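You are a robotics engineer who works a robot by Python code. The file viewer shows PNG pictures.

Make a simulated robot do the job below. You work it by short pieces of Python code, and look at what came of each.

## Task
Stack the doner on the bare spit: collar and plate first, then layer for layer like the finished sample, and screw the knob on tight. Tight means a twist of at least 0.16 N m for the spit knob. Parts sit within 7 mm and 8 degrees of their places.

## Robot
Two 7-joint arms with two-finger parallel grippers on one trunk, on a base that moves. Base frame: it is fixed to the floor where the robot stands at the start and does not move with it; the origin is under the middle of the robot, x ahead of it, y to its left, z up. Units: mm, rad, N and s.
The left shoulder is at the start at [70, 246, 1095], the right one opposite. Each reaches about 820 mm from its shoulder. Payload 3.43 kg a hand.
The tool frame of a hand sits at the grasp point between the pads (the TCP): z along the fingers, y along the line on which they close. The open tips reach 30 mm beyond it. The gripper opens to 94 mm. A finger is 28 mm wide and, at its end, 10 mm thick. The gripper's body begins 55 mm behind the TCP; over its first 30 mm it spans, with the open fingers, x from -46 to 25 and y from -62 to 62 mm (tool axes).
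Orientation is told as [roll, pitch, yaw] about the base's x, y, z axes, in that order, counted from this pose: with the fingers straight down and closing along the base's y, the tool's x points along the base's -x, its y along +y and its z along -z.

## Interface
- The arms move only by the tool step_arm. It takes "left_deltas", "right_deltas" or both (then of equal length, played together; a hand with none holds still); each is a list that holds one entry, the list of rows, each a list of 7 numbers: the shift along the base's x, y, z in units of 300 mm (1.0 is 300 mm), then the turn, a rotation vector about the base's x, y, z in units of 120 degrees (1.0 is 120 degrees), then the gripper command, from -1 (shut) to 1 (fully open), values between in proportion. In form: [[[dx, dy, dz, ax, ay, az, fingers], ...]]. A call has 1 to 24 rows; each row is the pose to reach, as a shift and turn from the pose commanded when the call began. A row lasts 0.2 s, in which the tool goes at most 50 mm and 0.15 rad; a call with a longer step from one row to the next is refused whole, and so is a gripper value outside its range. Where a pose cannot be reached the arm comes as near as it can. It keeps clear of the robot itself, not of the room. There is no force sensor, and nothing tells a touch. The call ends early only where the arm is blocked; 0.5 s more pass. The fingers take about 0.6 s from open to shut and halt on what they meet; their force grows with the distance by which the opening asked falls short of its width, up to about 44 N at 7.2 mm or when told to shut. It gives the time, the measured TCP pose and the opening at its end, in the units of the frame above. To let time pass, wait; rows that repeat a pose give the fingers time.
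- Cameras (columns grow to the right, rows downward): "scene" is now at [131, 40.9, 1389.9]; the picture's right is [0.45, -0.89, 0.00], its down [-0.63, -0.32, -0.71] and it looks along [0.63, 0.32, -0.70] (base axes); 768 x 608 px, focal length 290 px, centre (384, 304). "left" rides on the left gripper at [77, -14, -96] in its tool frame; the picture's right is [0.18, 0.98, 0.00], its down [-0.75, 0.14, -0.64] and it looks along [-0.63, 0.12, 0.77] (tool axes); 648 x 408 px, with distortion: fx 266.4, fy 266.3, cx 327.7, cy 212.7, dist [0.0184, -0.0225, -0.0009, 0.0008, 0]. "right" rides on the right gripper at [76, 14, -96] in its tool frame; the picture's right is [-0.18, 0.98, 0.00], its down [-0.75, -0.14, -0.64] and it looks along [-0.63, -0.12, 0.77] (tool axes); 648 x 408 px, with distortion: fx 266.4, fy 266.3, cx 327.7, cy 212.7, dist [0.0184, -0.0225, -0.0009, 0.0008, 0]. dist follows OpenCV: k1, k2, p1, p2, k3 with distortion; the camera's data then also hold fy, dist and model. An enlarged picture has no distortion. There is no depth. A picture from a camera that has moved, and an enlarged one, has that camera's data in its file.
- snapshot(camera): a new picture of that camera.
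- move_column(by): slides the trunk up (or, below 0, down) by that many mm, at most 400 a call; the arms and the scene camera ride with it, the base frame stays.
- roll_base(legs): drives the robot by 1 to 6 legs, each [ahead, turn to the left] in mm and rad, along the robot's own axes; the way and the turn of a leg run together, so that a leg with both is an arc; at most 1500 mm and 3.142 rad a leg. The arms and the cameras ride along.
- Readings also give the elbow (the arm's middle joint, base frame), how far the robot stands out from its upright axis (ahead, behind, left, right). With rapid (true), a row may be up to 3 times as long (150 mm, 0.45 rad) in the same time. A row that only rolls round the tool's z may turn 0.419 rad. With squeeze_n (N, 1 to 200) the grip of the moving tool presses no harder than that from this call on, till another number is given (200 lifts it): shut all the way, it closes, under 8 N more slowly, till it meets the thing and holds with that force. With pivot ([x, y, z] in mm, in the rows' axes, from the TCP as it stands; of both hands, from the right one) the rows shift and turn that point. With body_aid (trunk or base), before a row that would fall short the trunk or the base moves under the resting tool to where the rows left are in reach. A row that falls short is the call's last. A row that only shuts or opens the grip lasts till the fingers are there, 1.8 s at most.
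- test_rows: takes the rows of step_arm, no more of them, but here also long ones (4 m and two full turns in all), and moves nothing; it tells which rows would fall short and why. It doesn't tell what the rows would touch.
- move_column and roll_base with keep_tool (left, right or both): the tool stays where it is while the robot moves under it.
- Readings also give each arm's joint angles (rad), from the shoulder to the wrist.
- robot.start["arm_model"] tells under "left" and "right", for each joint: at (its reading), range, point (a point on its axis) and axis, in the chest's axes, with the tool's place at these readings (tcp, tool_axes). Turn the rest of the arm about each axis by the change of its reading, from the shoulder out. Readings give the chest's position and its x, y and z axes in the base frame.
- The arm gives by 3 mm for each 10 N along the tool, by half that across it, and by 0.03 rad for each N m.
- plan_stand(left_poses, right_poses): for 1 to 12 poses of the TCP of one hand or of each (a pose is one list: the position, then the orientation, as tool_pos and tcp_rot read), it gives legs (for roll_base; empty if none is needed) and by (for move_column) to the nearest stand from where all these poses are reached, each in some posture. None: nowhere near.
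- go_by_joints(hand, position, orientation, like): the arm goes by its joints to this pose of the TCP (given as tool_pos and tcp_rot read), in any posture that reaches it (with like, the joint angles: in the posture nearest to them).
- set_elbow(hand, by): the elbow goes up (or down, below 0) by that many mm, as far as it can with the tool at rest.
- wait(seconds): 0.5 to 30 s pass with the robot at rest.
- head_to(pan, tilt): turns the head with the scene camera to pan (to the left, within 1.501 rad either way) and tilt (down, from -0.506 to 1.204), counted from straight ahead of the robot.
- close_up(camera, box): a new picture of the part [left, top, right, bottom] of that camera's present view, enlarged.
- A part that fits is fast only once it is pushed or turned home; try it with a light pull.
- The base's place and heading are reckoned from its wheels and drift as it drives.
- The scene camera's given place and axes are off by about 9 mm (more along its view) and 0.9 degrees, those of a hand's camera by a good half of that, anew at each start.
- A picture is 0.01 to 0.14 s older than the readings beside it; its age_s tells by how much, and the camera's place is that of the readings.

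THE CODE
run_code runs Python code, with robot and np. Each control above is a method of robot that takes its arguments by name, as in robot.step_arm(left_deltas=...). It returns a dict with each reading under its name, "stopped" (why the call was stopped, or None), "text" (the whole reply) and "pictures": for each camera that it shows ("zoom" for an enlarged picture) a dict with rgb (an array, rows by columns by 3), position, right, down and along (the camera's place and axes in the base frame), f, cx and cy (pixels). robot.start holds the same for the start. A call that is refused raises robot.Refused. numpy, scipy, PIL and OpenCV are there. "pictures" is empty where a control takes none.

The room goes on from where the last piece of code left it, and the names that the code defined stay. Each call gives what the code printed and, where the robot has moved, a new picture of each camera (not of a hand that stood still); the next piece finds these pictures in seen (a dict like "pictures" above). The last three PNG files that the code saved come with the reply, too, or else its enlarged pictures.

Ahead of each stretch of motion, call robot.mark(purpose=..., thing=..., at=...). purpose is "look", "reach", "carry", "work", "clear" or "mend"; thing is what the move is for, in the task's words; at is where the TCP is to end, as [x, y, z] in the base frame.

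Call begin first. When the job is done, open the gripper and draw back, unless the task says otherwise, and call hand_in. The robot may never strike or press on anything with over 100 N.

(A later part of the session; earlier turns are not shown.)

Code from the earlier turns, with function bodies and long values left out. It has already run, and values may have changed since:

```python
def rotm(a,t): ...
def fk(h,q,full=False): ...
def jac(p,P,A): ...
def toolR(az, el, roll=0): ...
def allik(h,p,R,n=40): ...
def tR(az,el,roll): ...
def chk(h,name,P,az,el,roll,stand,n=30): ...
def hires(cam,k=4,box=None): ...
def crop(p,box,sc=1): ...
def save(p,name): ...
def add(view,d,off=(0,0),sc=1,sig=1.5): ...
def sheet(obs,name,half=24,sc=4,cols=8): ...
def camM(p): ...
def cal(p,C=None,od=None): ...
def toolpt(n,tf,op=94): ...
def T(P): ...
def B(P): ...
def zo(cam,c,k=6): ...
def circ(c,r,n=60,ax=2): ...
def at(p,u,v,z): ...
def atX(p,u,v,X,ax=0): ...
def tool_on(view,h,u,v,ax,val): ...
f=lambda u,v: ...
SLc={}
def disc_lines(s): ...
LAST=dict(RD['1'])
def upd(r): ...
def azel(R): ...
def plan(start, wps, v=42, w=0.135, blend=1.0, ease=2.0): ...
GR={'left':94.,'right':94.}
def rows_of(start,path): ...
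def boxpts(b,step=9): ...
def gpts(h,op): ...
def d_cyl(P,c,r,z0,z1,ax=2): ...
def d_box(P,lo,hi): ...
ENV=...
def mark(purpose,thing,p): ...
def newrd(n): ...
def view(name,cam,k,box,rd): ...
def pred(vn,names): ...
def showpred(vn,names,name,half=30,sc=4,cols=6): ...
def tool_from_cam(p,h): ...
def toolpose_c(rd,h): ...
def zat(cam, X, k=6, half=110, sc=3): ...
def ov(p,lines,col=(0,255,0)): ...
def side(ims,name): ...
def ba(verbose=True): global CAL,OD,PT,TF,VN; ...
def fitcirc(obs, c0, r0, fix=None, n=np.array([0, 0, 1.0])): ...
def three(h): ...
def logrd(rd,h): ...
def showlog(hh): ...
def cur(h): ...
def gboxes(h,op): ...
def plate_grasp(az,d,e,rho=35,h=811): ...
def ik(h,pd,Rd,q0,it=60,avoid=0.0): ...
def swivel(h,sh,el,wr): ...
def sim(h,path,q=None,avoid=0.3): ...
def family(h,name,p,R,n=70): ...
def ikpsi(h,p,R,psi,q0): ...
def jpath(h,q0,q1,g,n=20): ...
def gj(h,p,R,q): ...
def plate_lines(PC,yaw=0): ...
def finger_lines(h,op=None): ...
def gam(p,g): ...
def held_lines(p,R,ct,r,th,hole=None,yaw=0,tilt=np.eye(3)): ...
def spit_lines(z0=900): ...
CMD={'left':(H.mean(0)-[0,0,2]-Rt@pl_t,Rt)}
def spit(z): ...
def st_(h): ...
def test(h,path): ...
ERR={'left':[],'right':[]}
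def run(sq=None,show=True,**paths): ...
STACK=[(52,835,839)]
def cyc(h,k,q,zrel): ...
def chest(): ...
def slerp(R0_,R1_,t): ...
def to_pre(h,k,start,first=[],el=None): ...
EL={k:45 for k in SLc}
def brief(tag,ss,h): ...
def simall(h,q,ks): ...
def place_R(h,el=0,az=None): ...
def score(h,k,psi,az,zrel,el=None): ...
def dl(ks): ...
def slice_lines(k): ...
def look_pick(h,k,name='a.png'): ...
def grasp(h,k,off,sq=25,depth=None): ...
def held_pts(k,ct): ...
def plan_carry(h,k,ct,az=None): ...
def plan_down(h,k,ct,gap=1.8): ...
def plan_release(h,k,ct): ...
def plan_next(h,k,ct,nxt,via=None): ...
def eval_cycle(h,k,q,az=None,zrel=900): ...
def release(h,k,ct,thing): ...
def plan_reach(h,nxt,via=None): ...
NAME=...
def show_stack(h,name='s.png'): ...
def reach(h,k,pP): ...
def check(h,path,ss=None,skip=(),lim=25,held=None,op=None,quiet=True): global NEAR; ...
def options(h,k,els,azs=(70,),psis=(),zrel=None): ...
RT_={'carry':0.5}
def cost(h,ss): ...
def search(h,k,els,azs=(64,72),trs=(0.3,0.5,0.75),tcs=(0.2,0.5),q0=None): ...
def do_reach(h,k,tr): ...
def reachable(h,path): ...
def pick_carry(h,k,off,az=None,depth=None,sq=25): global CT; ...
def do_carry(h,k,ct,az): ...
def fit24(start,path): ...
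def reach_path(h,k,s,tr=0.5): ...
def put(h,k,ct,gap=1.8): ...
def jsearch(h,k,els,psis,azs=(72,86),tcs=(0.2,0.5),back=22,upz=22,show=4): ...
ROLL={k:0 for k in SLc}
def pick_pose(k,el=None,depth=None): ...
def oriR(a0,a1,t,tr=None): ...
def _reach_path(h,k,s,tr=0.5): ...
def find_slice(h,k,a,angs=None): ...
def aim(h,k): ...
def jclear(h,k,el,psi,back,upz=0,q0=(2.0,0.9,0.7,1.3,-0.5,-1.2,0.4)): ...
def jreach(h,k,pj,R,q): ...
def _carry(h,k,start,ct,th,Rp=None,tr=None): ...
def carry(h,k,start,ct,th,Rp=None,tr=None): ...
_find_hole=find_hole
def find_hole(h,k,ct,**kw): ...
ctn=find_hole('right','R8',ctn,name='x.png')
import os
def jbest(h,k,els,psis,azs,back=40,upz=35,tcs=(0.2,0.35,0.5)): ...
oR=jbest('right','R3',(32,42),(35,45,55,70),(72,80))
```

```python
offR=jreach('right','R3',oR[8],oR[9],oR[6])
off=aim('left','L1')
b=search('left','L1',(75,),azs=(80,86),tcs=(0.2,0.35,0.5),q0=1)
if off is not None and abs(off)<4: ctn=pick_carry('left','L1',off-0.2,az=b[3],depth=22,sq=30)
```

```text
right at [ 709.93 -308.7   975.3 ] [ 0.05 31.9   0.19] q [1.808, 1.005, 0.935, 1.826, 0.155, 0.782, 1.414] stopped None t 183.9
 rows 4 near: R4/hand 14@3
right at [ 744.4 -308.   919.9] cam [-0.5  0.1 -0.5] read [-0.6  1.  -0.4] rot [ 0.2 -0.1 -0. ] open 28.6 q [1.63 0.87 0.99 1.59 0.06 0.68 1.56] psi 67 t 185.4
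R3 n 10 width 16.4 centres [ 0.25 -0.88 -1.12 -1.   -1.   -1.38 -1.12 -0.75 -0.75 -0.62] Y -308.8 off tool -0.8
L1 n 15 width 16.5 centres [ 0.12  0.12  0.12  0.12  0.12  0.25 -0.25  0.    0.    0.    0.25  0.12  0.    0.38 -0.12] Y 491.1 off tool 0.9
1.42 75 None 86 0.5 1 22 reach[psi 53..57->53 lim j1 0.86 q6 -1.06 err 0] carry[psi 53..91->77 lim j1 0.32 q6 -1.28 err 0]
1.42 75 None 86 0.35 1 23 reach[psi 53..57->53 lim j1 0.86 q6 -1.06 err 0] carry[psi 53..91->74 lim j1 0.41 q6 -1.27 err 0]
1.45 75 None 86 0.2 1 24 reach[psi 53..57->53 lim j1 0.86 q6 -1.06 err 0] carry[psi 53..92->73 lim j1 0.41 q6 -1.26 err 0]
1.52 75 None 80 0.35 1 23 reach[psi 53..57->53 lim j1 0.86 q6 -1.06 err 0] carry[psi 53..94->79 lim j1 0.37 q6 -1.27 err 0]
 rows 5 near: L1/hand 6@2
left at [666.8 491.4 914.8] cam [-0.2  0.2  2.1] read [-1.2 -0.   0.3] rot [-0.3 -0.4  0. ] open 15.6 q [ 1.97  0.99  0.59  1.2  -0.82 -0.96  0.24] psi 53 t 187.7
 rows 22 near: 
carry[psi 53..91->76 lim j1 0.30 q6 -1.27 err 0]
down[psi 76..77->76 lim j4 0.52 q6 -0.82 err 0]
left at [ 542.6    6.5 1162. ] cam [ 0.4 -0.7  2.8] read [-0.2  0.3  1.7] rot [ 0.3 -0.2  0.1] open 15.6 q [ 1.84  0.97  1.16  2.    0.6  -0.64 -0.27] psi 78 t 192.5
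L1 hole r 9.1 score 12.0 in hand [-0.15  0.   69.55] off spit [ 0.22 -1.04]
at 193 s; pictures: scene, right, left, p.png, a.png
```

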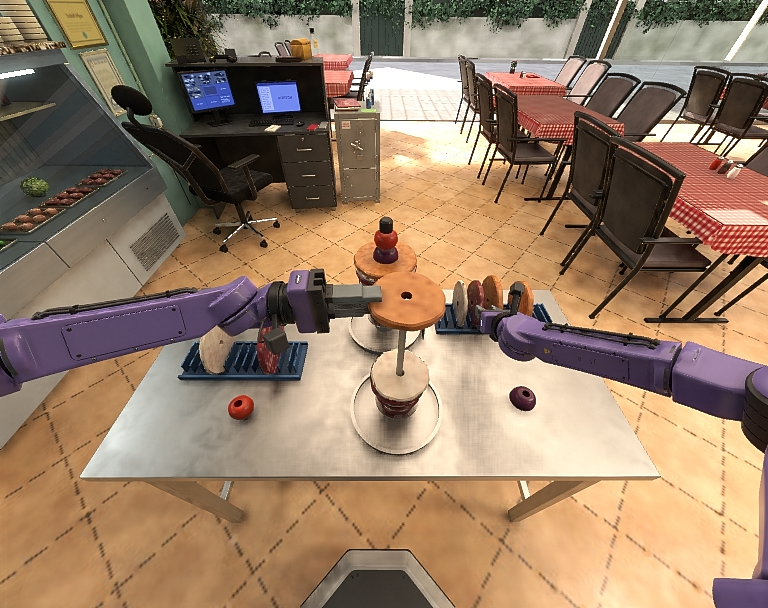

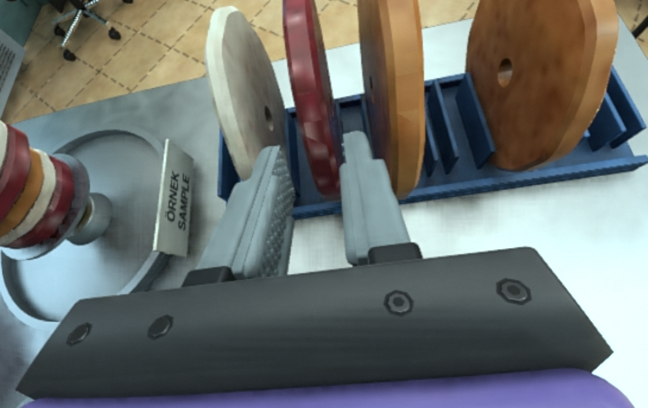

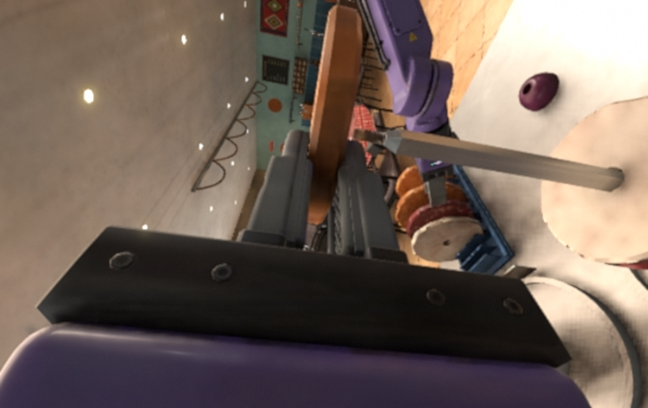

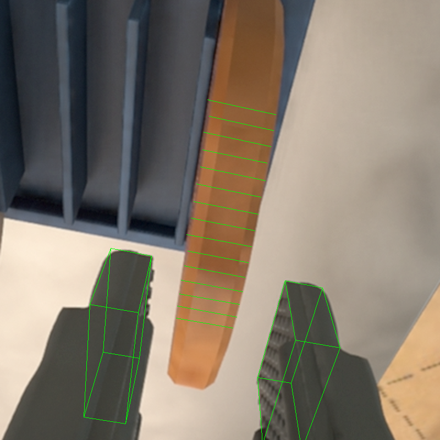

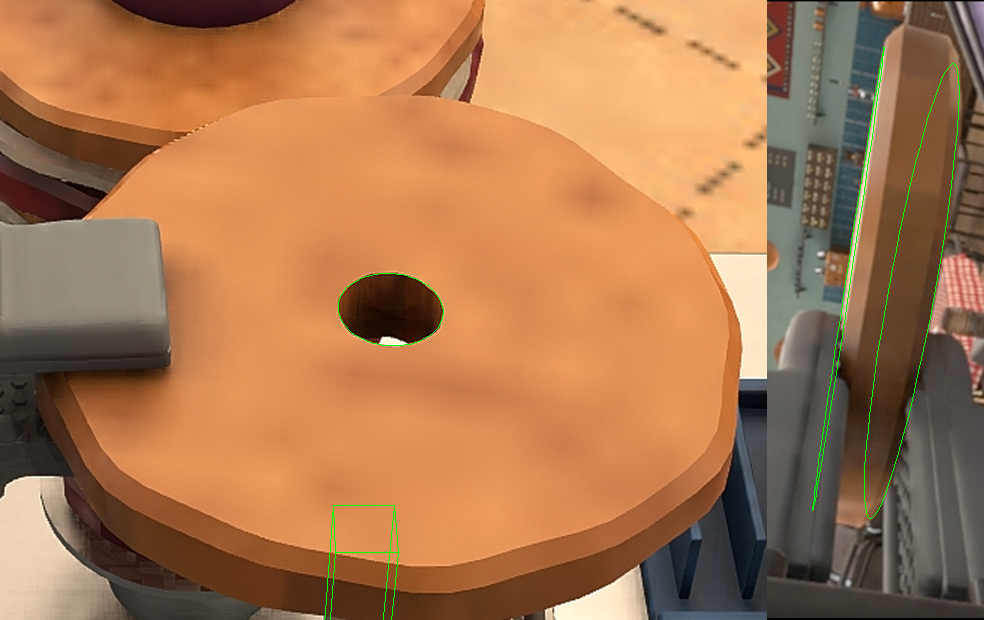

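```python
ok=put('left','L1',ctn);show_stack('left')
ROLL['L6']=180;bL=search('left','L6',(70,85),azs=(86,),tcs=(0.35,))
for psi in (45,): jclear('left','L6',85,psi,50)
```

```text
rows 11 near: stack/hand 2@10
left at [540.   42.4 970.6] cam [-0.2 -0.4  2.5] read [ 0.9 -0.3  0.6] rot [-0.1 -0.2 -0. ] open 23.5 q [ 1.38  0.92  1.14  1.76  0.67 -0.89 -0.61] psi 75 t 196.6
5.10 85 0.75 86 0.35 19 24 reach[psi -0..75->-0 lim j1 0.39 q6 -0.95 err 0] carry[psi -0..63->60 lim j1 0.08 q6 -1.02 err 0]
5.20 85 0.5 86 0.35 17 24 reach[psi -1..75->-1 lim j1 0.39 q6 -0.95 err 0] carry[psi -1..63->59 lim j1 0.08 q6 -1.02 err 0]
5.41 85 0.3 86 0.35 17 24 reach[psi -2..75->-2 lim j1 0.39 q6 -0.95 err 0] carry[psi -2..62->59 lim j1 0.08 q6 -1.02 err 0]
5.84 70 0.75 86 0.35 18 24 reach[psi -4..76->-3 lim j4 0.33 q6 -0.87 err 0] carry[psi -4..64->60 lim j1 0.02 q6 -1.01 err 0]
85 45 50 [ 2.26  0.57  0.57  1.42 -0.54 -1.3   0.8 ] 0.0
 rows 30 near: stack/hand 13@2, L6/hand 36@26
   min z 958
at 197 s; pictures: scene, left, s.png
```

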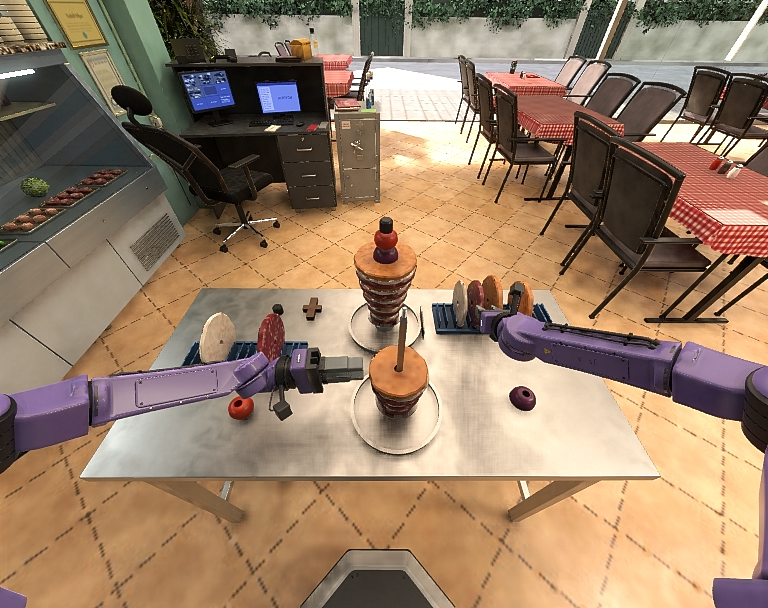

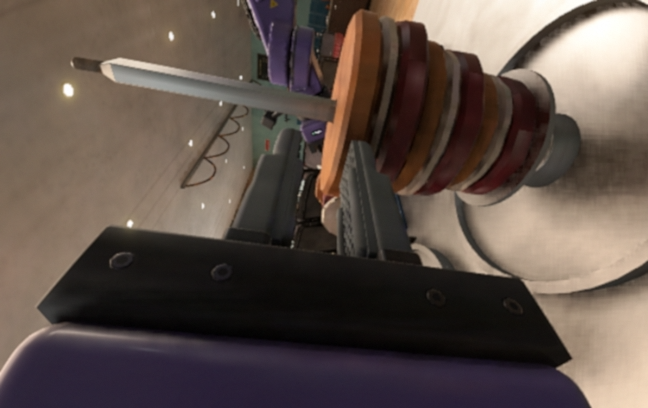

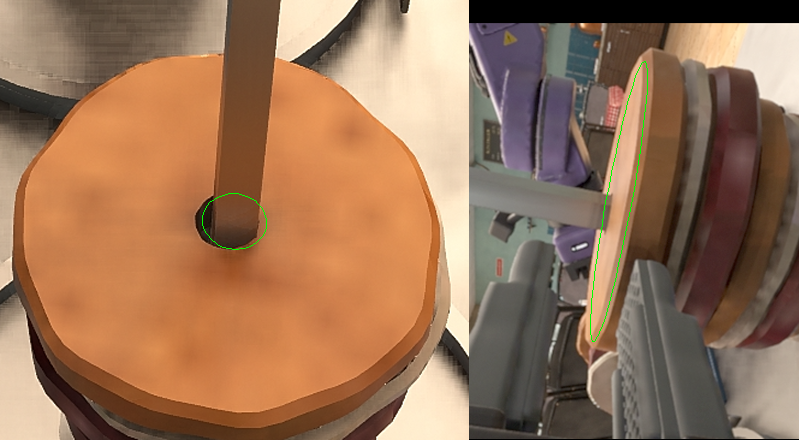

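```python
pj,R,q=jclear('left','L6',85,48,45)
offL=jreach('left','L6',pj,R,q)
off=aim('right','R3')
b=search('right','R3',(32,),azs=(76,82),tcs=(0.2,0.35,0.5),q0=1)
if off is not None and abs(off)<4: ctn=pick_carry('right','R3',off,az=b[3],depth=25,sq=35)
```

```text
85 48 45 [ 2.23  0.6   0.62  1.42 -0.59 -1.32  0.83] 0.0
 rows 30 near: stack/hand 13@1, L6/hand 33@26
   min z 958
left at [ 670.74  260.59 1037.36] [ -2.88  84.93 176.98] q [2.22, 0.62, 0.658, 1.424, -0.607, -1.353, 0.853] stopped None t 198.7
 rows 4 near: 
left at [673.5 261.2 992.6] cam [ 0.9 -0.7 -0.1] read [0.7 0.2 0.5] rot [-0.2  0.1  0.1] open 28.5 q [ 2.14  0.6   0.64  1.41 -0.66 -1.25  0.82] psi 48 t 200.2
L6 n 15 width 16.0 centres [-1.   -1.   -1.   -1.12 -1.   -0.88 -0.75 -0.75 -0.88 -0.88 -1.   -0.88 -0.88 -0.88 -0.88] Y 260.3 off tool -0.2
R3 n 10 width 15.9 centres [-2.   -0.75 -2.38 -2.5  -2.   -2.38 -2.5  -2.38 -2.   -2.  ] Y -310.2 off tool -0.5
1.26 32 None 82 0.35 1 24 reach[psi 65..67->65 lim j4 0.91 q6 0.58 err 0] carry[psi 64..79->64 lim j1 0.33 q6 -1.02 err 0]
1.35 32 None 82 0.2 1 24 reach[psi 65..67->65 lim j4 0.91 q6 0.58 err 0] carry[psi 62..77->62 lim j1 0.27 q6 -1.04 err 0]
1.40 32 None 76 0.35 1 24 reach[psi 65..67->65 lim j4 0.91 q6 0.58 err 0] carry[psi 65..82->65 lim j1 0.25 q6 -0.89 err 0]
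2.13 32 None 82 0.5 1 24 reach[psi 65..67->65 lim j4 0.91 q6 0.58 err 0] carry[psi 62..79->62 lim j1 0.19 q6 -1.03 err 0]
 rows 5 near: R3/hand 6@2
right at [ 780.8 -308.5  897.1] cam [-0.1 -1.5  0.6] read [ 0.4 -1.   0.3] rot [ 0.2 -0.  -0. ] open 15.4 q [1.55 0.75 1.01 1.37 0.11 0.57 1.6 ] psi 65 t 202.3
 rows 24 near: R4/hand 14@0, R2/hand 19@0
carry[psi 65..79->74 lim j1 0.35 q6 -1.02 err 0]
down[psi 65..74->65 lim j4 0.46 q6 -1.00 err 0]
right at [ 535.6 -135.4 1162. ] cam [-1.1 -1.2 -1. ] read [-0.9 -0.9 -0.9] rot [-0.1  0.1 -0. ] open 15.3 q [ 2.18  1.19  0.8   2.06  0.64 -0.83 -0.2 ] psi 74 t 207.6
R3 hole r 9.1 score 11.1 in hand [ 0.    0.   72.85] off spit [-1.62 -1.44]
at 208 s; pictures: scene, right, left, p.png, a.png
```

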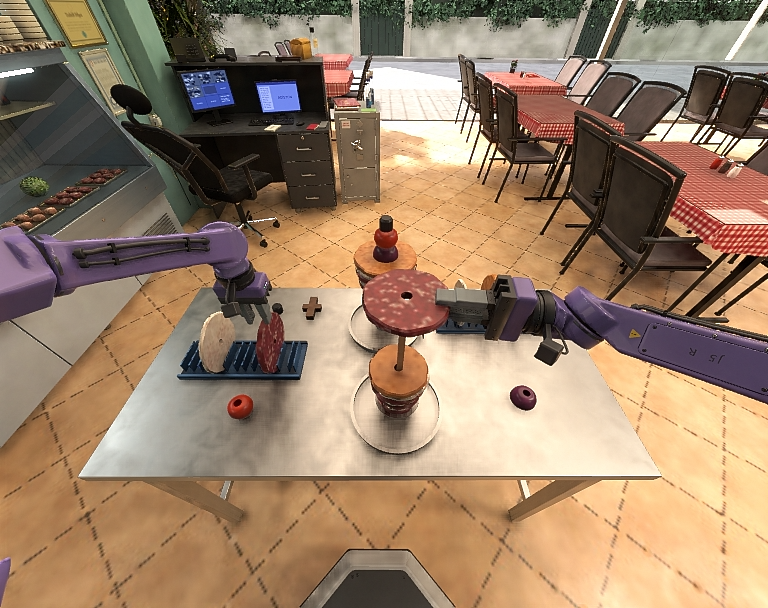

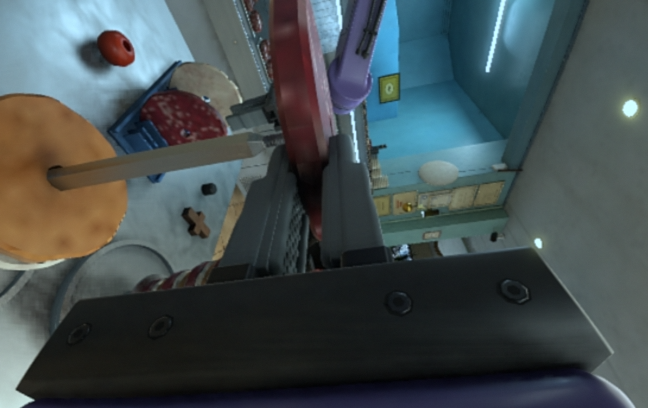

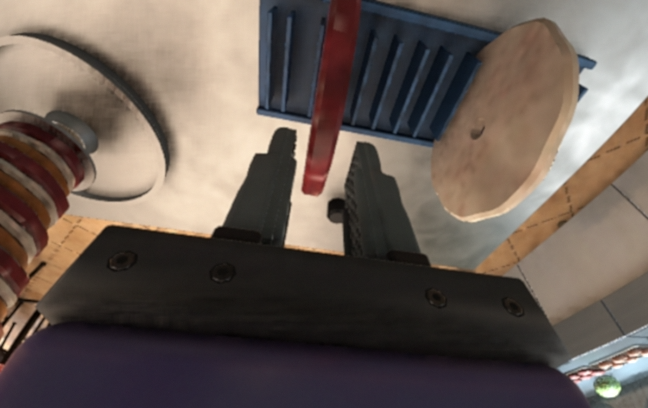

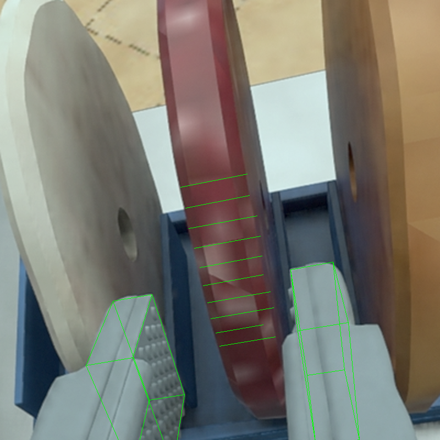

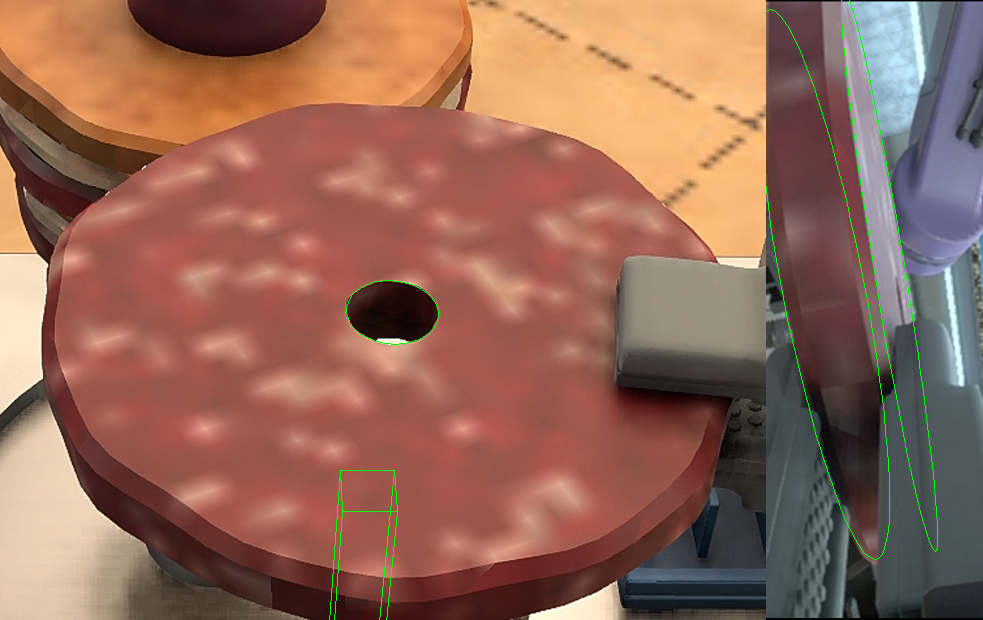

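```python
ok=put('right','R3',ctn);show_stack('right')
oR=jbest('right','R2',(32,42),(45,55,70),(76,82))
```

```text
rows 11 near: stack/hand 2@10
right at [ 531.6 -174.2  986.6] cam [ 0.6 -1.8  1.6] read [-0.  -1.4 -0.4] rot [-0.2  0.2 -0.1] open 23.5 q [ 1.7   1.11  0.79  1.82  0.78 -1.08 -0.56] psi 64 t 212.1
1.57 32 70 82 0.35 24 [1.79 0.91 0.98 1.84 0.14 0.9  1.42] carry[psi 67..81->69 lim j4 0.46 q6 -1.01 err 0]
1.64 32 70 76 0.35 24 [1.79 0.91 0.98 1.84 0.14 0.9  1.42] carry[psi 67..84->69 lim j4 0.35 q6 -0.84 err 0]
1.65 42 55 82 0.35 24 [2.08 0.72 0.7  1.73 0.69 0.72 1.31] carry[psi 52..78->65 lim j1 0.33 q6 -1.03 err 0]
 rows 30 near: stack/hand 5@4
   min z 938 ends 986 976
at 212 s; pictures: scene, right, s.png
```

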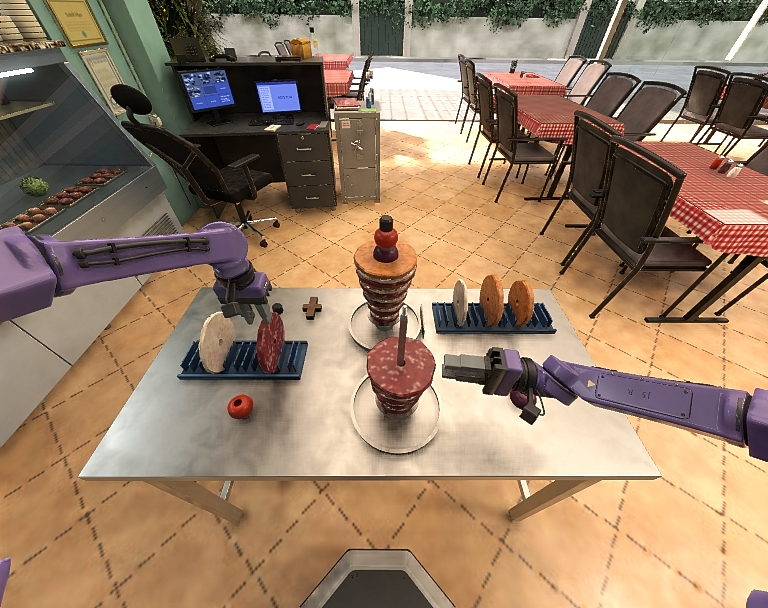

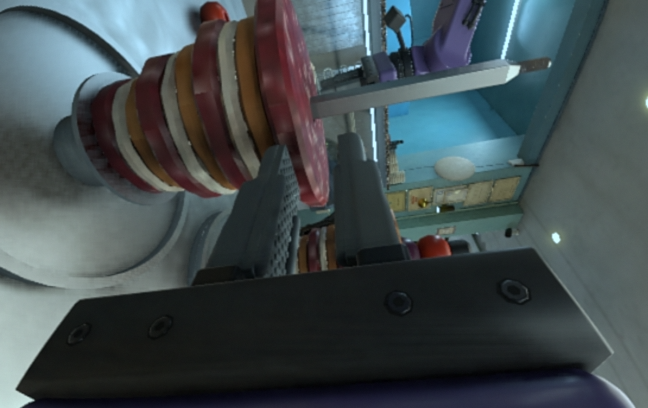

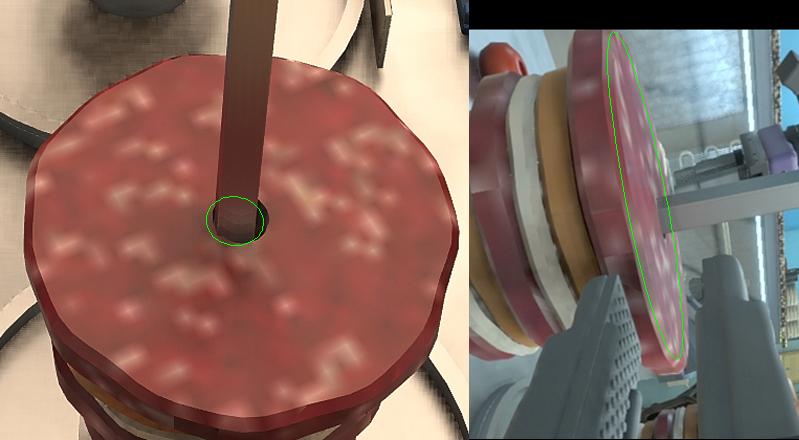

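```python
def _put(h,k,ct,gap=1.8):
    S=SLc[k];p3,z=plan_down(h,k,ct,gap)
    e=p3[-1];Rp=e[1];op=S['th']+7;dp=S['R']-(ct[2]-29.5);p0=e[0]+[0,0,3.5]
    run(**{h:p3},show=False);e1,e2,er=ERR[h][-1]
    if np.abs(e1+e2).max()>9 or abs(LAST[h+'_opening']-S['th'])>3: print('not as expected; holding',e1,e2,er,LAST[h+'_opening']);return False
    p=[(p0,Rp,op),(p0,Rp,op)]+plan((p0,Rp,op),[(p0-Rp[:,2]*(dp+4),Rp,op,16),(p0-Rp[:,2]*(dp+38)+[0,0,4],Rp,op,30)],blend=0.6)
    mark("clear",NAME[k],p[-1][0]);run(**{h:p});STACK.append((S['R'],STACK[-1][2],STACK[-1][2]+S['th']));return True
s=st_('right');run(right=plan(s,[(s[0]-s[1][:,2]*24+[0,0,4],s[1],s[2],24)],blend=0.6))
pJ,sJ=jpath('right',np.array(LAST['right_joint angles']),oR[6],GR['right'],30);check('right',pJ,sJ,lim=45)
if min([v[0] for v in NEAR.values()]+[99])>12:
    off=jreach('right','R2',oR[8],oR[9],oR[6])
    b=search('right','R2',(32,),azs=(76,82),tcs=(0.2,0.35,0.5),q0=1)
```

```text
right at [ 528.3 -198.   990.6] cam [-0.1 -1.3  1.6] read [ 1.3 -0.3 -0.5] rot [-0.1  0.2  0.1] open 23.5 q [ 1.74  1.17  0.77  1.81  0.74 -1.14 -0.5 ] psi 64 t 213.1
 rows 30 near: stack/hand 25@4
right at [ 711.15 -261.66  976.75] [ 0.17 32.35  0.5 ] q [1.785, 0.904, 0.976, 1.838, 0.154, 0.899, 1.417] stopped None t 215.9
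 rows 4 near: 
right at [ 744.4 -262.1  919.9] cam [-0.4 -0.8  0.5] read [-1.5 -0.4  1.1] rot [ 0.2  0.2 -0.1] open 23.5 q [1.62 0.78 1.01 1.61 0.07 0.79 1.54] psi 68 t 217.1
R2 n 9 width 10.5 centres [-2.62 -1.   -1.12 -1.75 -1.62 -1.5  -1.25 -1.   -1.5 ] Y -263.3 off tool -0.4
1.15 32 None 82 0.35 1 24 reach[psi 67..68->67 lim j4 0.90 q6 0.68 err 0] carry[psi 66..81->69 lim j4 0.46 q6 -1.01 err 0]
1.22 32 None 76 0.35 1 24 reach[psi 67..68->67 lim j4 0.90 q6 0.68 err 0] carry[psi 66..84->70 lim j4 0.35 q6 -0.84 err 0]
1.23 32 None 82 0.2 1 24 reach[psi 67..68->67 lim j4 0.90 q6 0.68 err 0] carry[psi 66..79->67 lim j1 0.42 q6 -1.02 err 0]
1.26 32 None 82 0.5 1 24 reach[psi 67..68->67 lim j4 0.90 q6 0.68 err 0] carry[psi 66..81->66 lim j1 0.34 q6 -1.02 err 0]
at 217 s; pictures: scene, right, p.png
```

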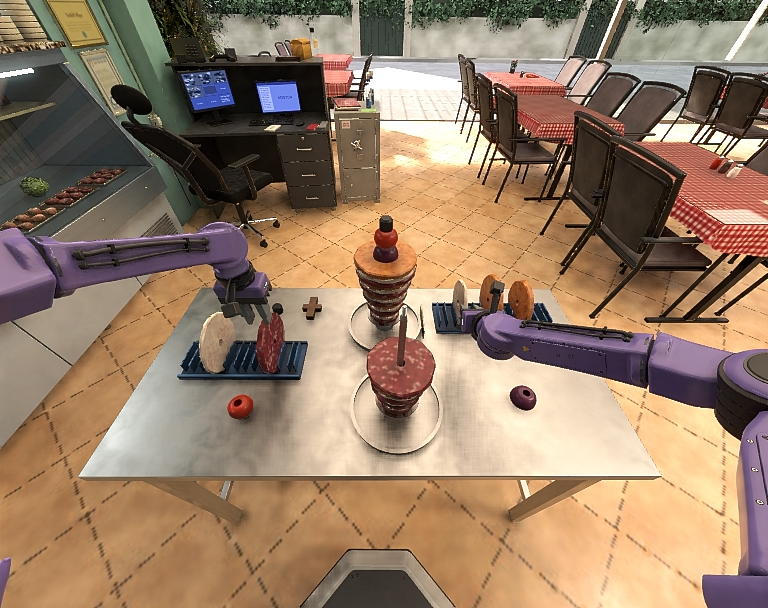

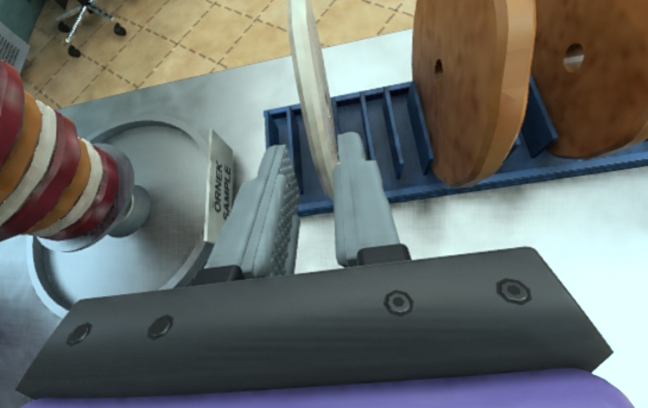

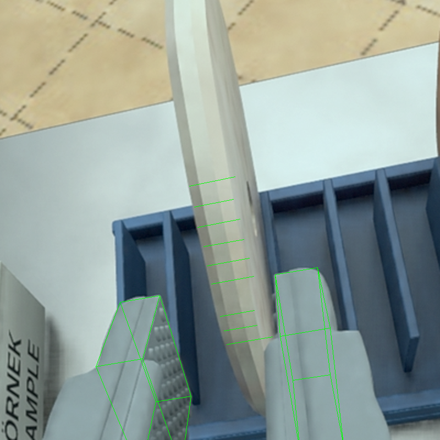

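```python
ctn=pick_carry('right','R2',off,az=82,depth=21,sq=32)
```

```text
rows 5 near: R2/hand 6@2
right at [ 777.4 -262.5  899.2] cam [-0.2  0.   0. ] read [-1.3 -1.3  0.3] rot [0.3 0.2 0. ] open 9.4 q [1.54 0.68 1.03 1.41 0.1  0.69 1.57] psi 67 t 219.4
 rows 24 near: 
carry[psi 67..81->76 lim j4 0.46 q6 -1.02 err 0]
down[psi 68..76->68 lim j4 0.46 q6 -0.97 err 0]
right at [ 535.1 -139.4 1159. ] cam [-1.  -1.8  0.3] read [-0.1 -1.8  0.1] rot [-0.1  0.1 -0.2] open 9.4 q [ 2.1   1.23  0.88  2.05  0.57 -0.83 -0.15] psi 77 t 224.6
R2 hole r 9.1 score 11.2 in hand [-2.1  0.  76.7] off spit [ 0.44 -1.88]
at 225 s; pictures: scene, right, a.png
```

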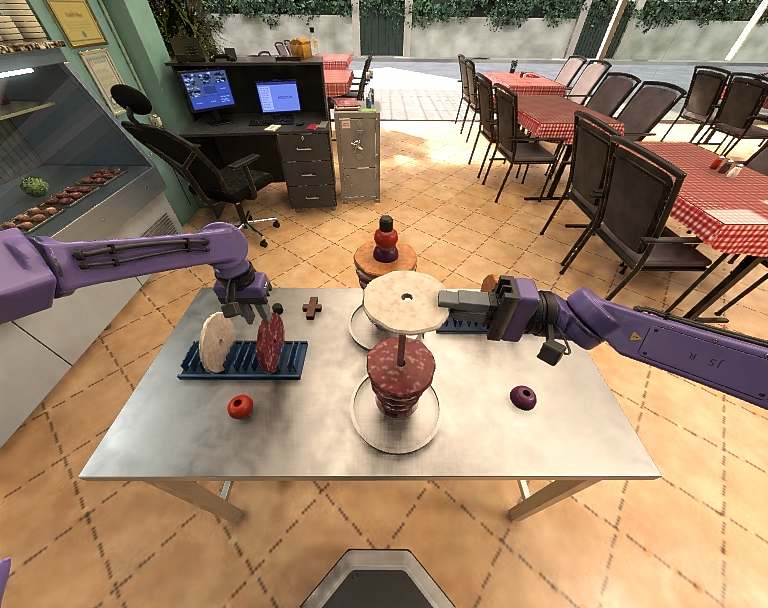

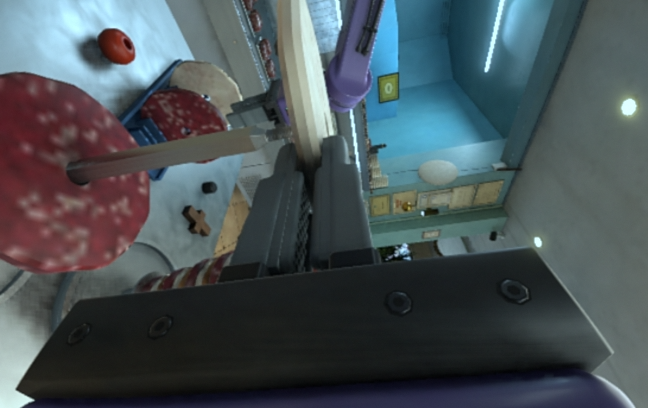

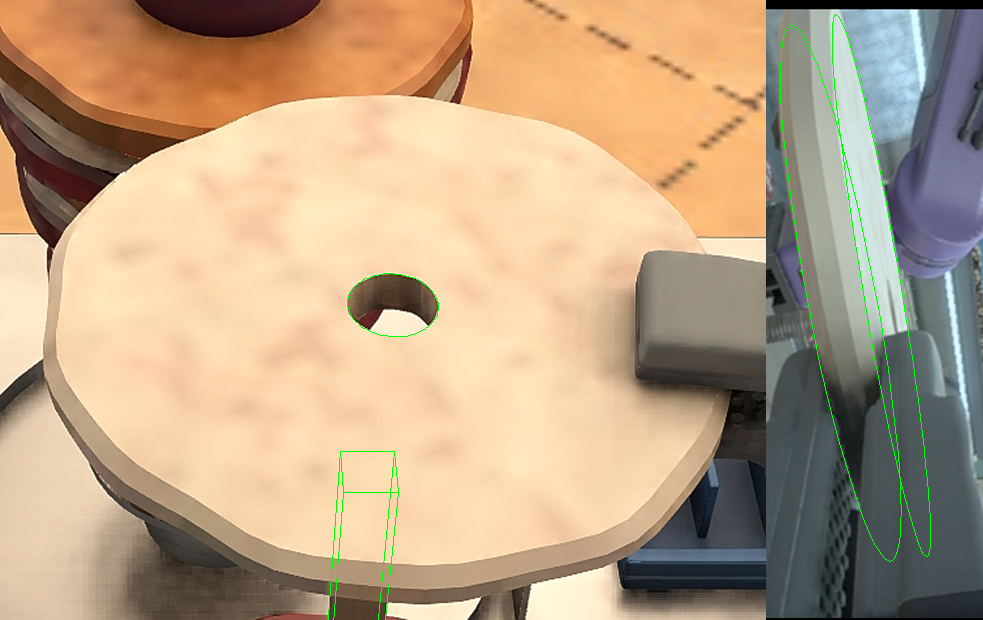

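```python
ok=put('right','R2',ctn);show_stack('right')
bR=search('right','R6',(25,35,45),azs=(82,),tcs=(0.35,))
oR=jbest('right','R6',(25,35,45),(55,70,82),(82,))
```

```text
rows 10 near: stack/hand 2@9
right at [ 526.2 -197.7 1003.6] cam [ 0.  -0.4 -0.6] read [ 2.7  0.7 -0.6] rot [-0.1  0.2 -0.1] open 17.3 q [ 1.72  1.21  0.83  1.84  0.68 -1.11 -0.45] psi 67 t 228.7
5.24 45 0.75 82 0.35 23 24 reach[psi 10..73->10 lim j4 0.58 q6 -1.10 err 0] carry[psi 9..75->61 lim j1 0.08 q6 -1.07 err 0]
5.25 45 0.5 82 0.35 23 24 reach[psi 4..73->4 lim j4 0.58 q6 -1.10 err 0] carry[psi 3..66->56 lim j1 0.09 q6 -1.12 err 0]
40.59 35 0.75 82 0.35 22 24 reach[psi 67..83->80 lim j4 0.59 q6 -1.10 err 0] carry[psi 80..118->118 lim j3 0.02 q6 0.35 err 79]
43.87 35 0.5 82 0.35 22 24 reach[psi 67..102->102 lim j3 0.41 q6 -1.10 err 0] carry[psi 90..118->118 lim j3 0.02 q6 0.40 err 79]
1.83 25 70 82 0.35 24 [ 1.76  1.28  0.91  1.7  -0.16  0.42  1.69] carry[psi 66..86->69 lim j4 0.46 q6 -1.04 err 0]
2.17 25 70 82 0.2 24 [ 1.76  1.28  0.91  1.7  -0.16  0.42  1.69] carry[psi 65..84->65 lim j1 0.35 q6 -1.05 err 0]
2.26 25 55 82 0.5 24 [ 2.11  1.11  0.42  1.7  -0.44  0.46  2.17] carry[psi 52..89->68 lim j4 0.46 q6 -1.02 err 0]
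 rows 30 near: stack/hand 37@0
   min z 934 ends 1003 959
at 229 s; pictures: scene, right, s.png
```

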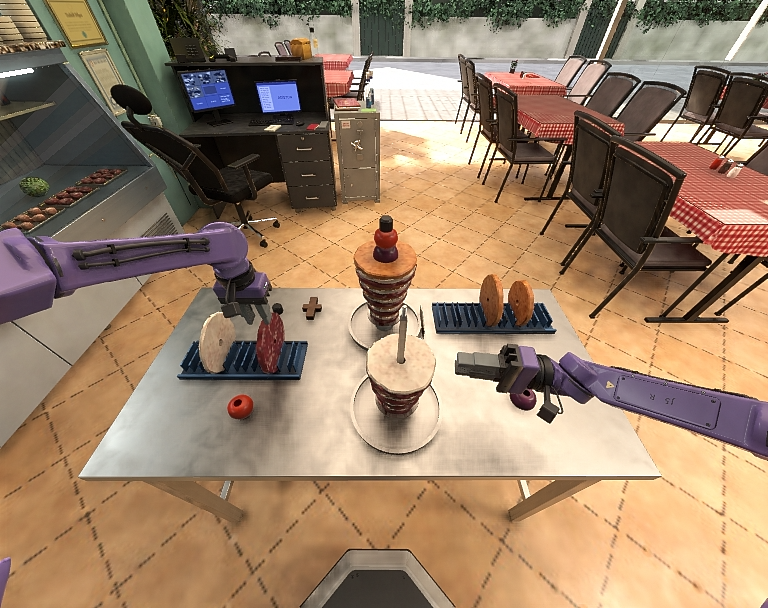

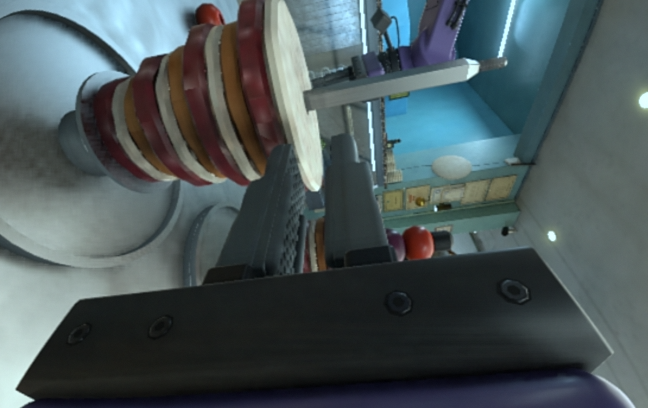

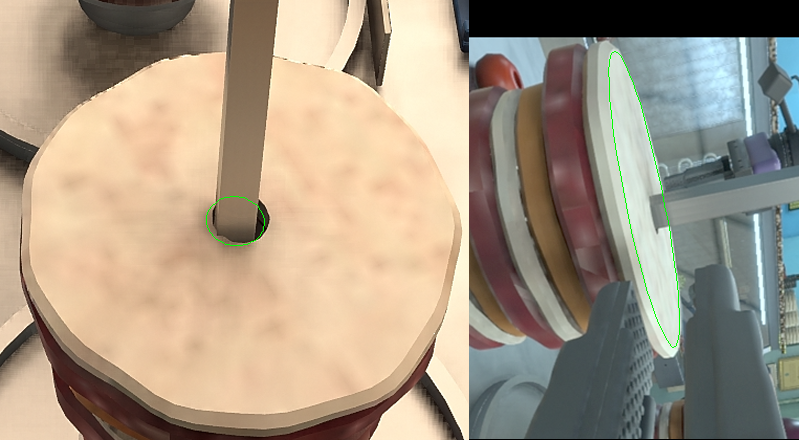

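```python
off=jreach('right','R6',oR[8],oR[9],oR[6])
b=search('right','R6',(oR[1],),azs=(76,82),tcs=(0.2,0.35,0.5),q0=1)
if off is not None and abs(off)<3: ctn=pick_carry('right','R6',off,az=b[3],depth=21,sq=40)
else: ctn=None
```

```text
right at [ 700.07 -446.7   958.76] [-0.06 24.89  0.3 ] q [1.721, 1.278, 0.942, 1.695, -0.176, 0.417, 1.703] stopped None t 231.3
 rows 4 near: 
right at [ 737.5 -445.7  907.3] cam [-0.6 -1.8 -0.1] read [-0.1 -0.7  0.2] rot [-0.1 -0.2 -0.1] open 28.2 q [ 1.46  1.1   1.1   1.44 -0.41  0.37  1.98] psi 68 t 232.5
R6 n 10 width 18.2 centres [-2.88 -3.12 -2.88 -3.   -3.12 -2.75 -2.88 -1.88 -1.62 -1.5 ] Y -447.4 off tool 0.0
1.25 25 None 82 0.35 1 24 reach[psi 67..68->68 lim j7 0.91 q6 0.28 err 0] carry[psi 65..86->72 lim j4 0.47 q6 -1.03 err 0]
1.45 25 None 76 0.35 1 24 reach[psi 67..68->68 lim j7 0.91 q6 0.28 err 0] carry[psi 65..88->68 lim j4 0.36 q6 -0.87 err 0]
1.54 25 None 82 0.2 1 24 reach[psi 67..68->68 lim j7 0.91 q6 0.28 err 0] carry[psi 66..84->67 lim j4 0.47 q6 -1.04 err 0]
4.82 25 None 76 0.2 1 24 reach[psi 67..68->68 lim j7 0.91 q6 0.28 err 0] carry[psi 64..92->64 lim j1 0.03 q6 -0.89 err 0]
 rows 5 near: R6/hand 6@2
right at [ 772.9 -445.7  890.8] cam [ 1.3 -0.5  0.2] read [ 0.9  0.8 -0.6] rot [ 0.1 -0.1 -0.2] open 14.8 q [ 1.36  0.96  1.19  1.22 -0.46  0.29  2.09] psi 68 t 234.4
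 rows 24 near: 
carry[psi 66..86->76 lim j4 0.47 q6 -1.04 err 0]
down[psi 69..76->69 lim j4 0.47 q6 -0.95 err 0]
right at [ 535.1 -139.4 1162. ] cam [ 0.6 -0.3  1. ] read [0.1 0.6 0.5] rot [-0.   0.1 -0. ] open 14.8 q [ 2.13  1.21  0.85  2.05  0.61 -0.84 -0.18] psi 75 t 239.8
R6 hole r 9.1 score 12.5 in hand [-1.65  0.   77.6 ] off spit [ 0.12 -0.93]
at 240 s; pictures: scene, right, p.png, a.png
```

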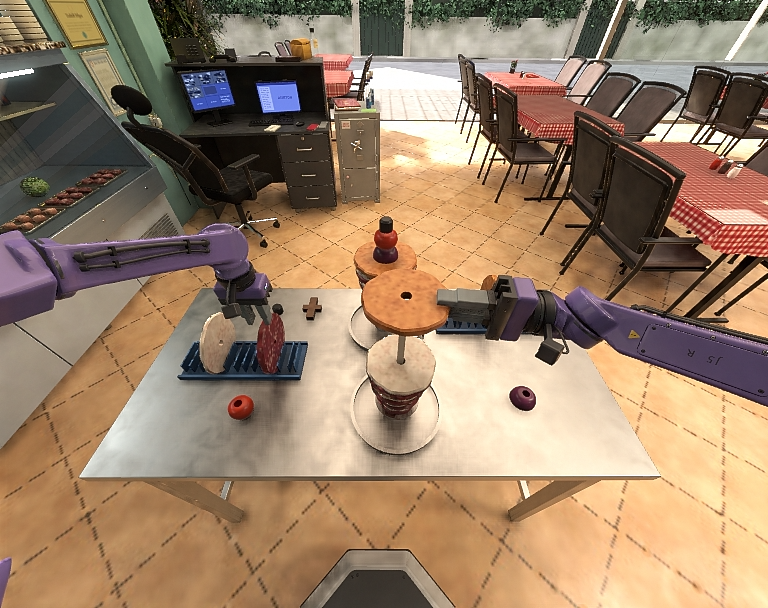

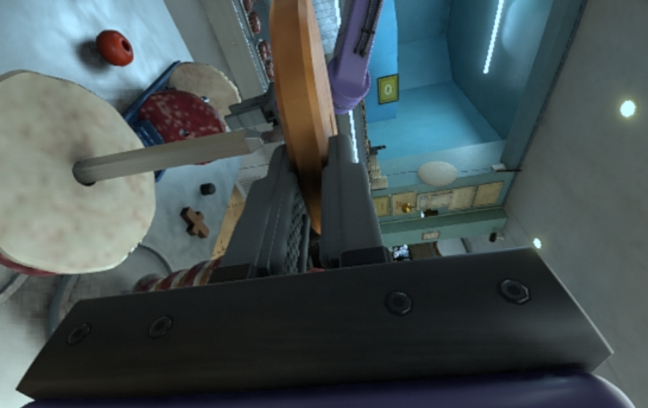

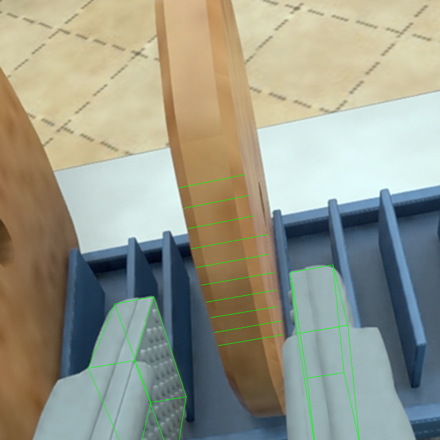

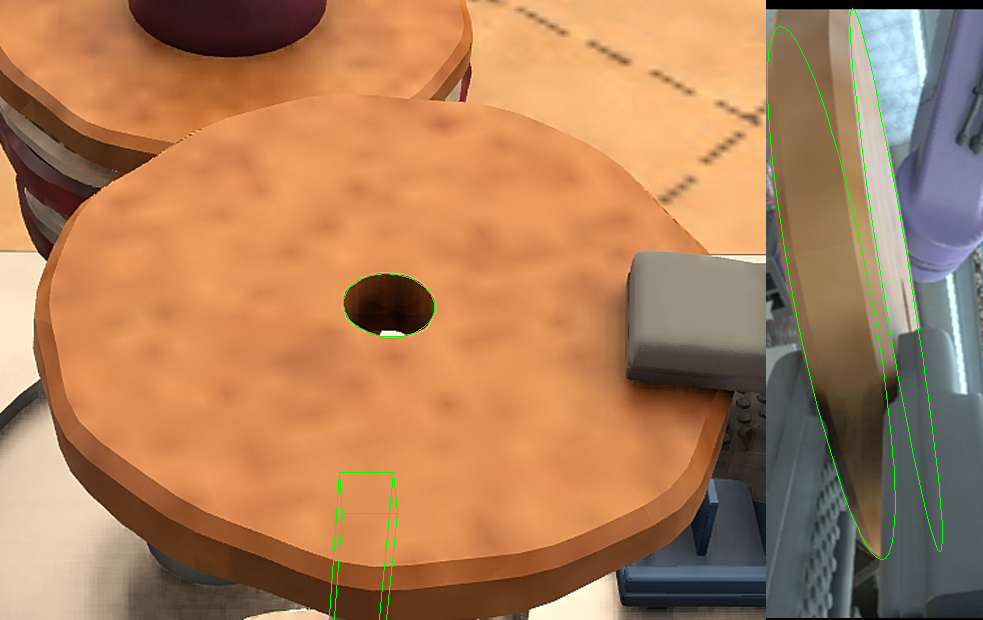

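```python
ok=put('right','R6',ctn);show_stack('right')
oR=jbest('right','R4',(25,35),(55,70),(82,))
```

```text
rows 10 near: stack/hand 2@9
right at [ 526.6 -197.8 1016.6] cam [ 0.2 -0.8  1.6] read [ 0.1 -0.8  1.2] rot [-0.1  0.  -0. ] open 22.7 q [ 1.79  1.22  0.79  1.86  0.68 -1.1  -0.44] psi 67 t 244.6
1.61 35 70 82 0.35 24 [1.94 1.1  0.86 1.81 0.42 0.68 1.2 ] carry[psi 64..80->65 lim j1 0.30 q6 -1.09 err 0]
1.72 35 55 82 0.35 24 [2.2  0.93 0.5  1.81 0.35 0.56 1.55] carry[psi 51..84->71 lim j4 0.47 q6 -1.08 err 0]
1.74 35 55 82 0.2 24 [2.2  0.93 0.5  1.81 0.35 0.56 1.55] carry[psi 51..83->69 lim j4 0.47 q6 -1.08 err 0]
 rows 30 near: stack/hand 36@2
   min z 985 ends 1017 997
at 245 s; pictures: scene, right, s.png
```

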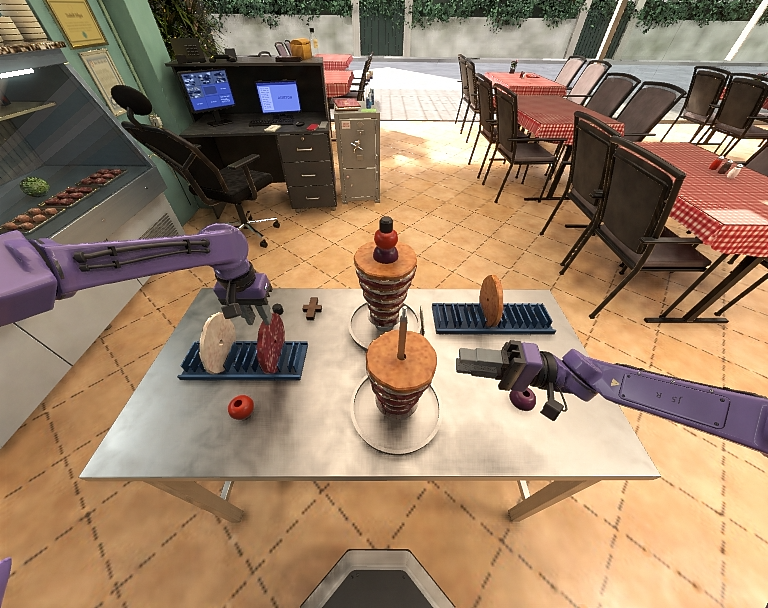

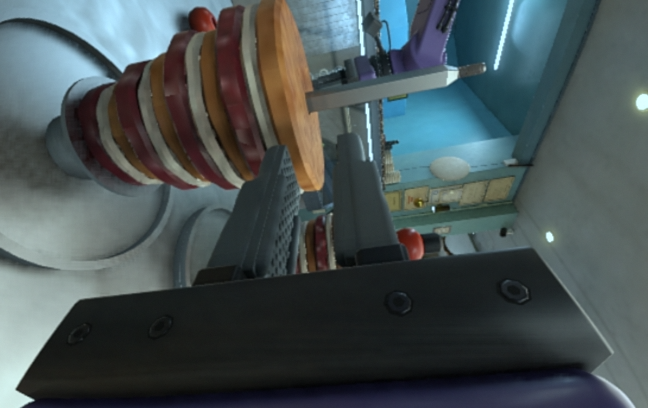

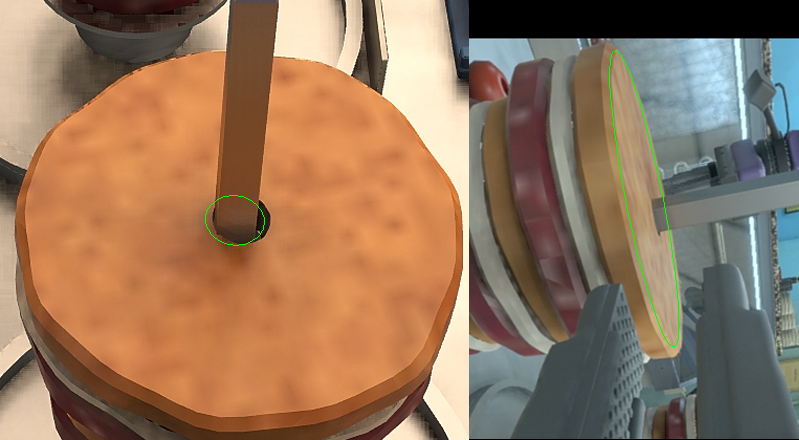

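```python
import inspect
print(STACK[-3:]); print({h:(CMD[h][0].round(1),azel(CMD[h][1])) for h in CMD}, GR); print(list(ENV))
print(EL,ROLL,off)
```

```text
[(70, 963, 979), (70, 979, 989), (70, 989, 1005)]
{'left': (array([673.5, 261.2, 992.6]), array([  0.,  85., 180.])), 'right': (array([ 526.6, -197.8, 1016.6]), array([ 82.,   0., -90.]))} {'left': np.float64(29.000000000000004), 'right': np.float64(23.0)}
['table', 'spit', 'tray', 'hub', 'stray', 'sample', 'card', 'lrack', 'rrack', 'tomato', 'onion', 'knob', 'block', 'divL1', 'divL2', 'L3', 'divL3', 'divL4', 'divL5', 'L6', 'divL6', 'divL7', 'divR1', 'divR2', 'divR3', 'R4', 'divR4', 'divR5', 'divR6', 'divR7', 'divR8', 'stack']
{'L1': 75, 'L2': 85, 'L3': 45, 'L4': 32, 'L5': 85, 'L6': 85, 'L7': 40, 'R1': 40, 'R2': 32, 'R3': 32, 'R4': 35, 'R5': 32, 'R6': 25, 'R7': 33, 'R8': 22} {'L1': 180, 'L2': 180, 'L3': 0, 'L4': 0, 'L5': 180, 'L6': 180, 'L7': 0, 'R1': 0, 'R2': 0, 'R3': 0, 'R4': 0, 'R5': 0, 'R6': 0, 'R7': 0, 'R8': 0} 0.03835677268529025
at 245 s; pictures: none, as the robot has not moved
```

```python
print(EL['R4'],oR[1:8])
pJ,sJ=jpath('right',np.array(LAST['right_joint angles']),oR[6],GR['right'],30);check('right',pJ,sJ,lim=45)
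if min([v[0] for v in NEAR.values()]+[99])>12:
    offR=jreach('right','R4',oR[8],oR[9],oR[6]);print(offR)
```

```text
35 (35, 70, 82, 0.35, 24, array([1.94, 1.1 , 0.86, 1.81, 0.42, 0.68, 1.2 ]), 'carry[psi 64..80->65 lim j1 0.30 q6 -1.09 err 0]')
 rows 30 near: stack/hand 36@2
right at [ 707.11 -353.99  996.44] [-0.29 34.91 -0.  ] q [1.965, 1.101, 0.848, 1.824, 0.421, 0.686, 1.201] stopped None t 247.3
 rows 4 near: 
right at [ 740.4 -353.9  939.2] cam [ 0.5 -1.9  1.6] read [ 0.6 -1.4  1.6] rot [-0.  0. -0.] open 28.5 q [1.76 0.96 0.91 1.6  0.32 0.57 1.38] psi 66 t 248.8
R4 n 10 width 18.0 centres [-2.12 -2.5  -2.88 -1.38 -2.62 -2.38 -1.75 -2.38 -1.25 -1.38] Y -355.1 off tool 0.6
0.6153553433402408
at 249 s; pictures: scene, right, p.png
```

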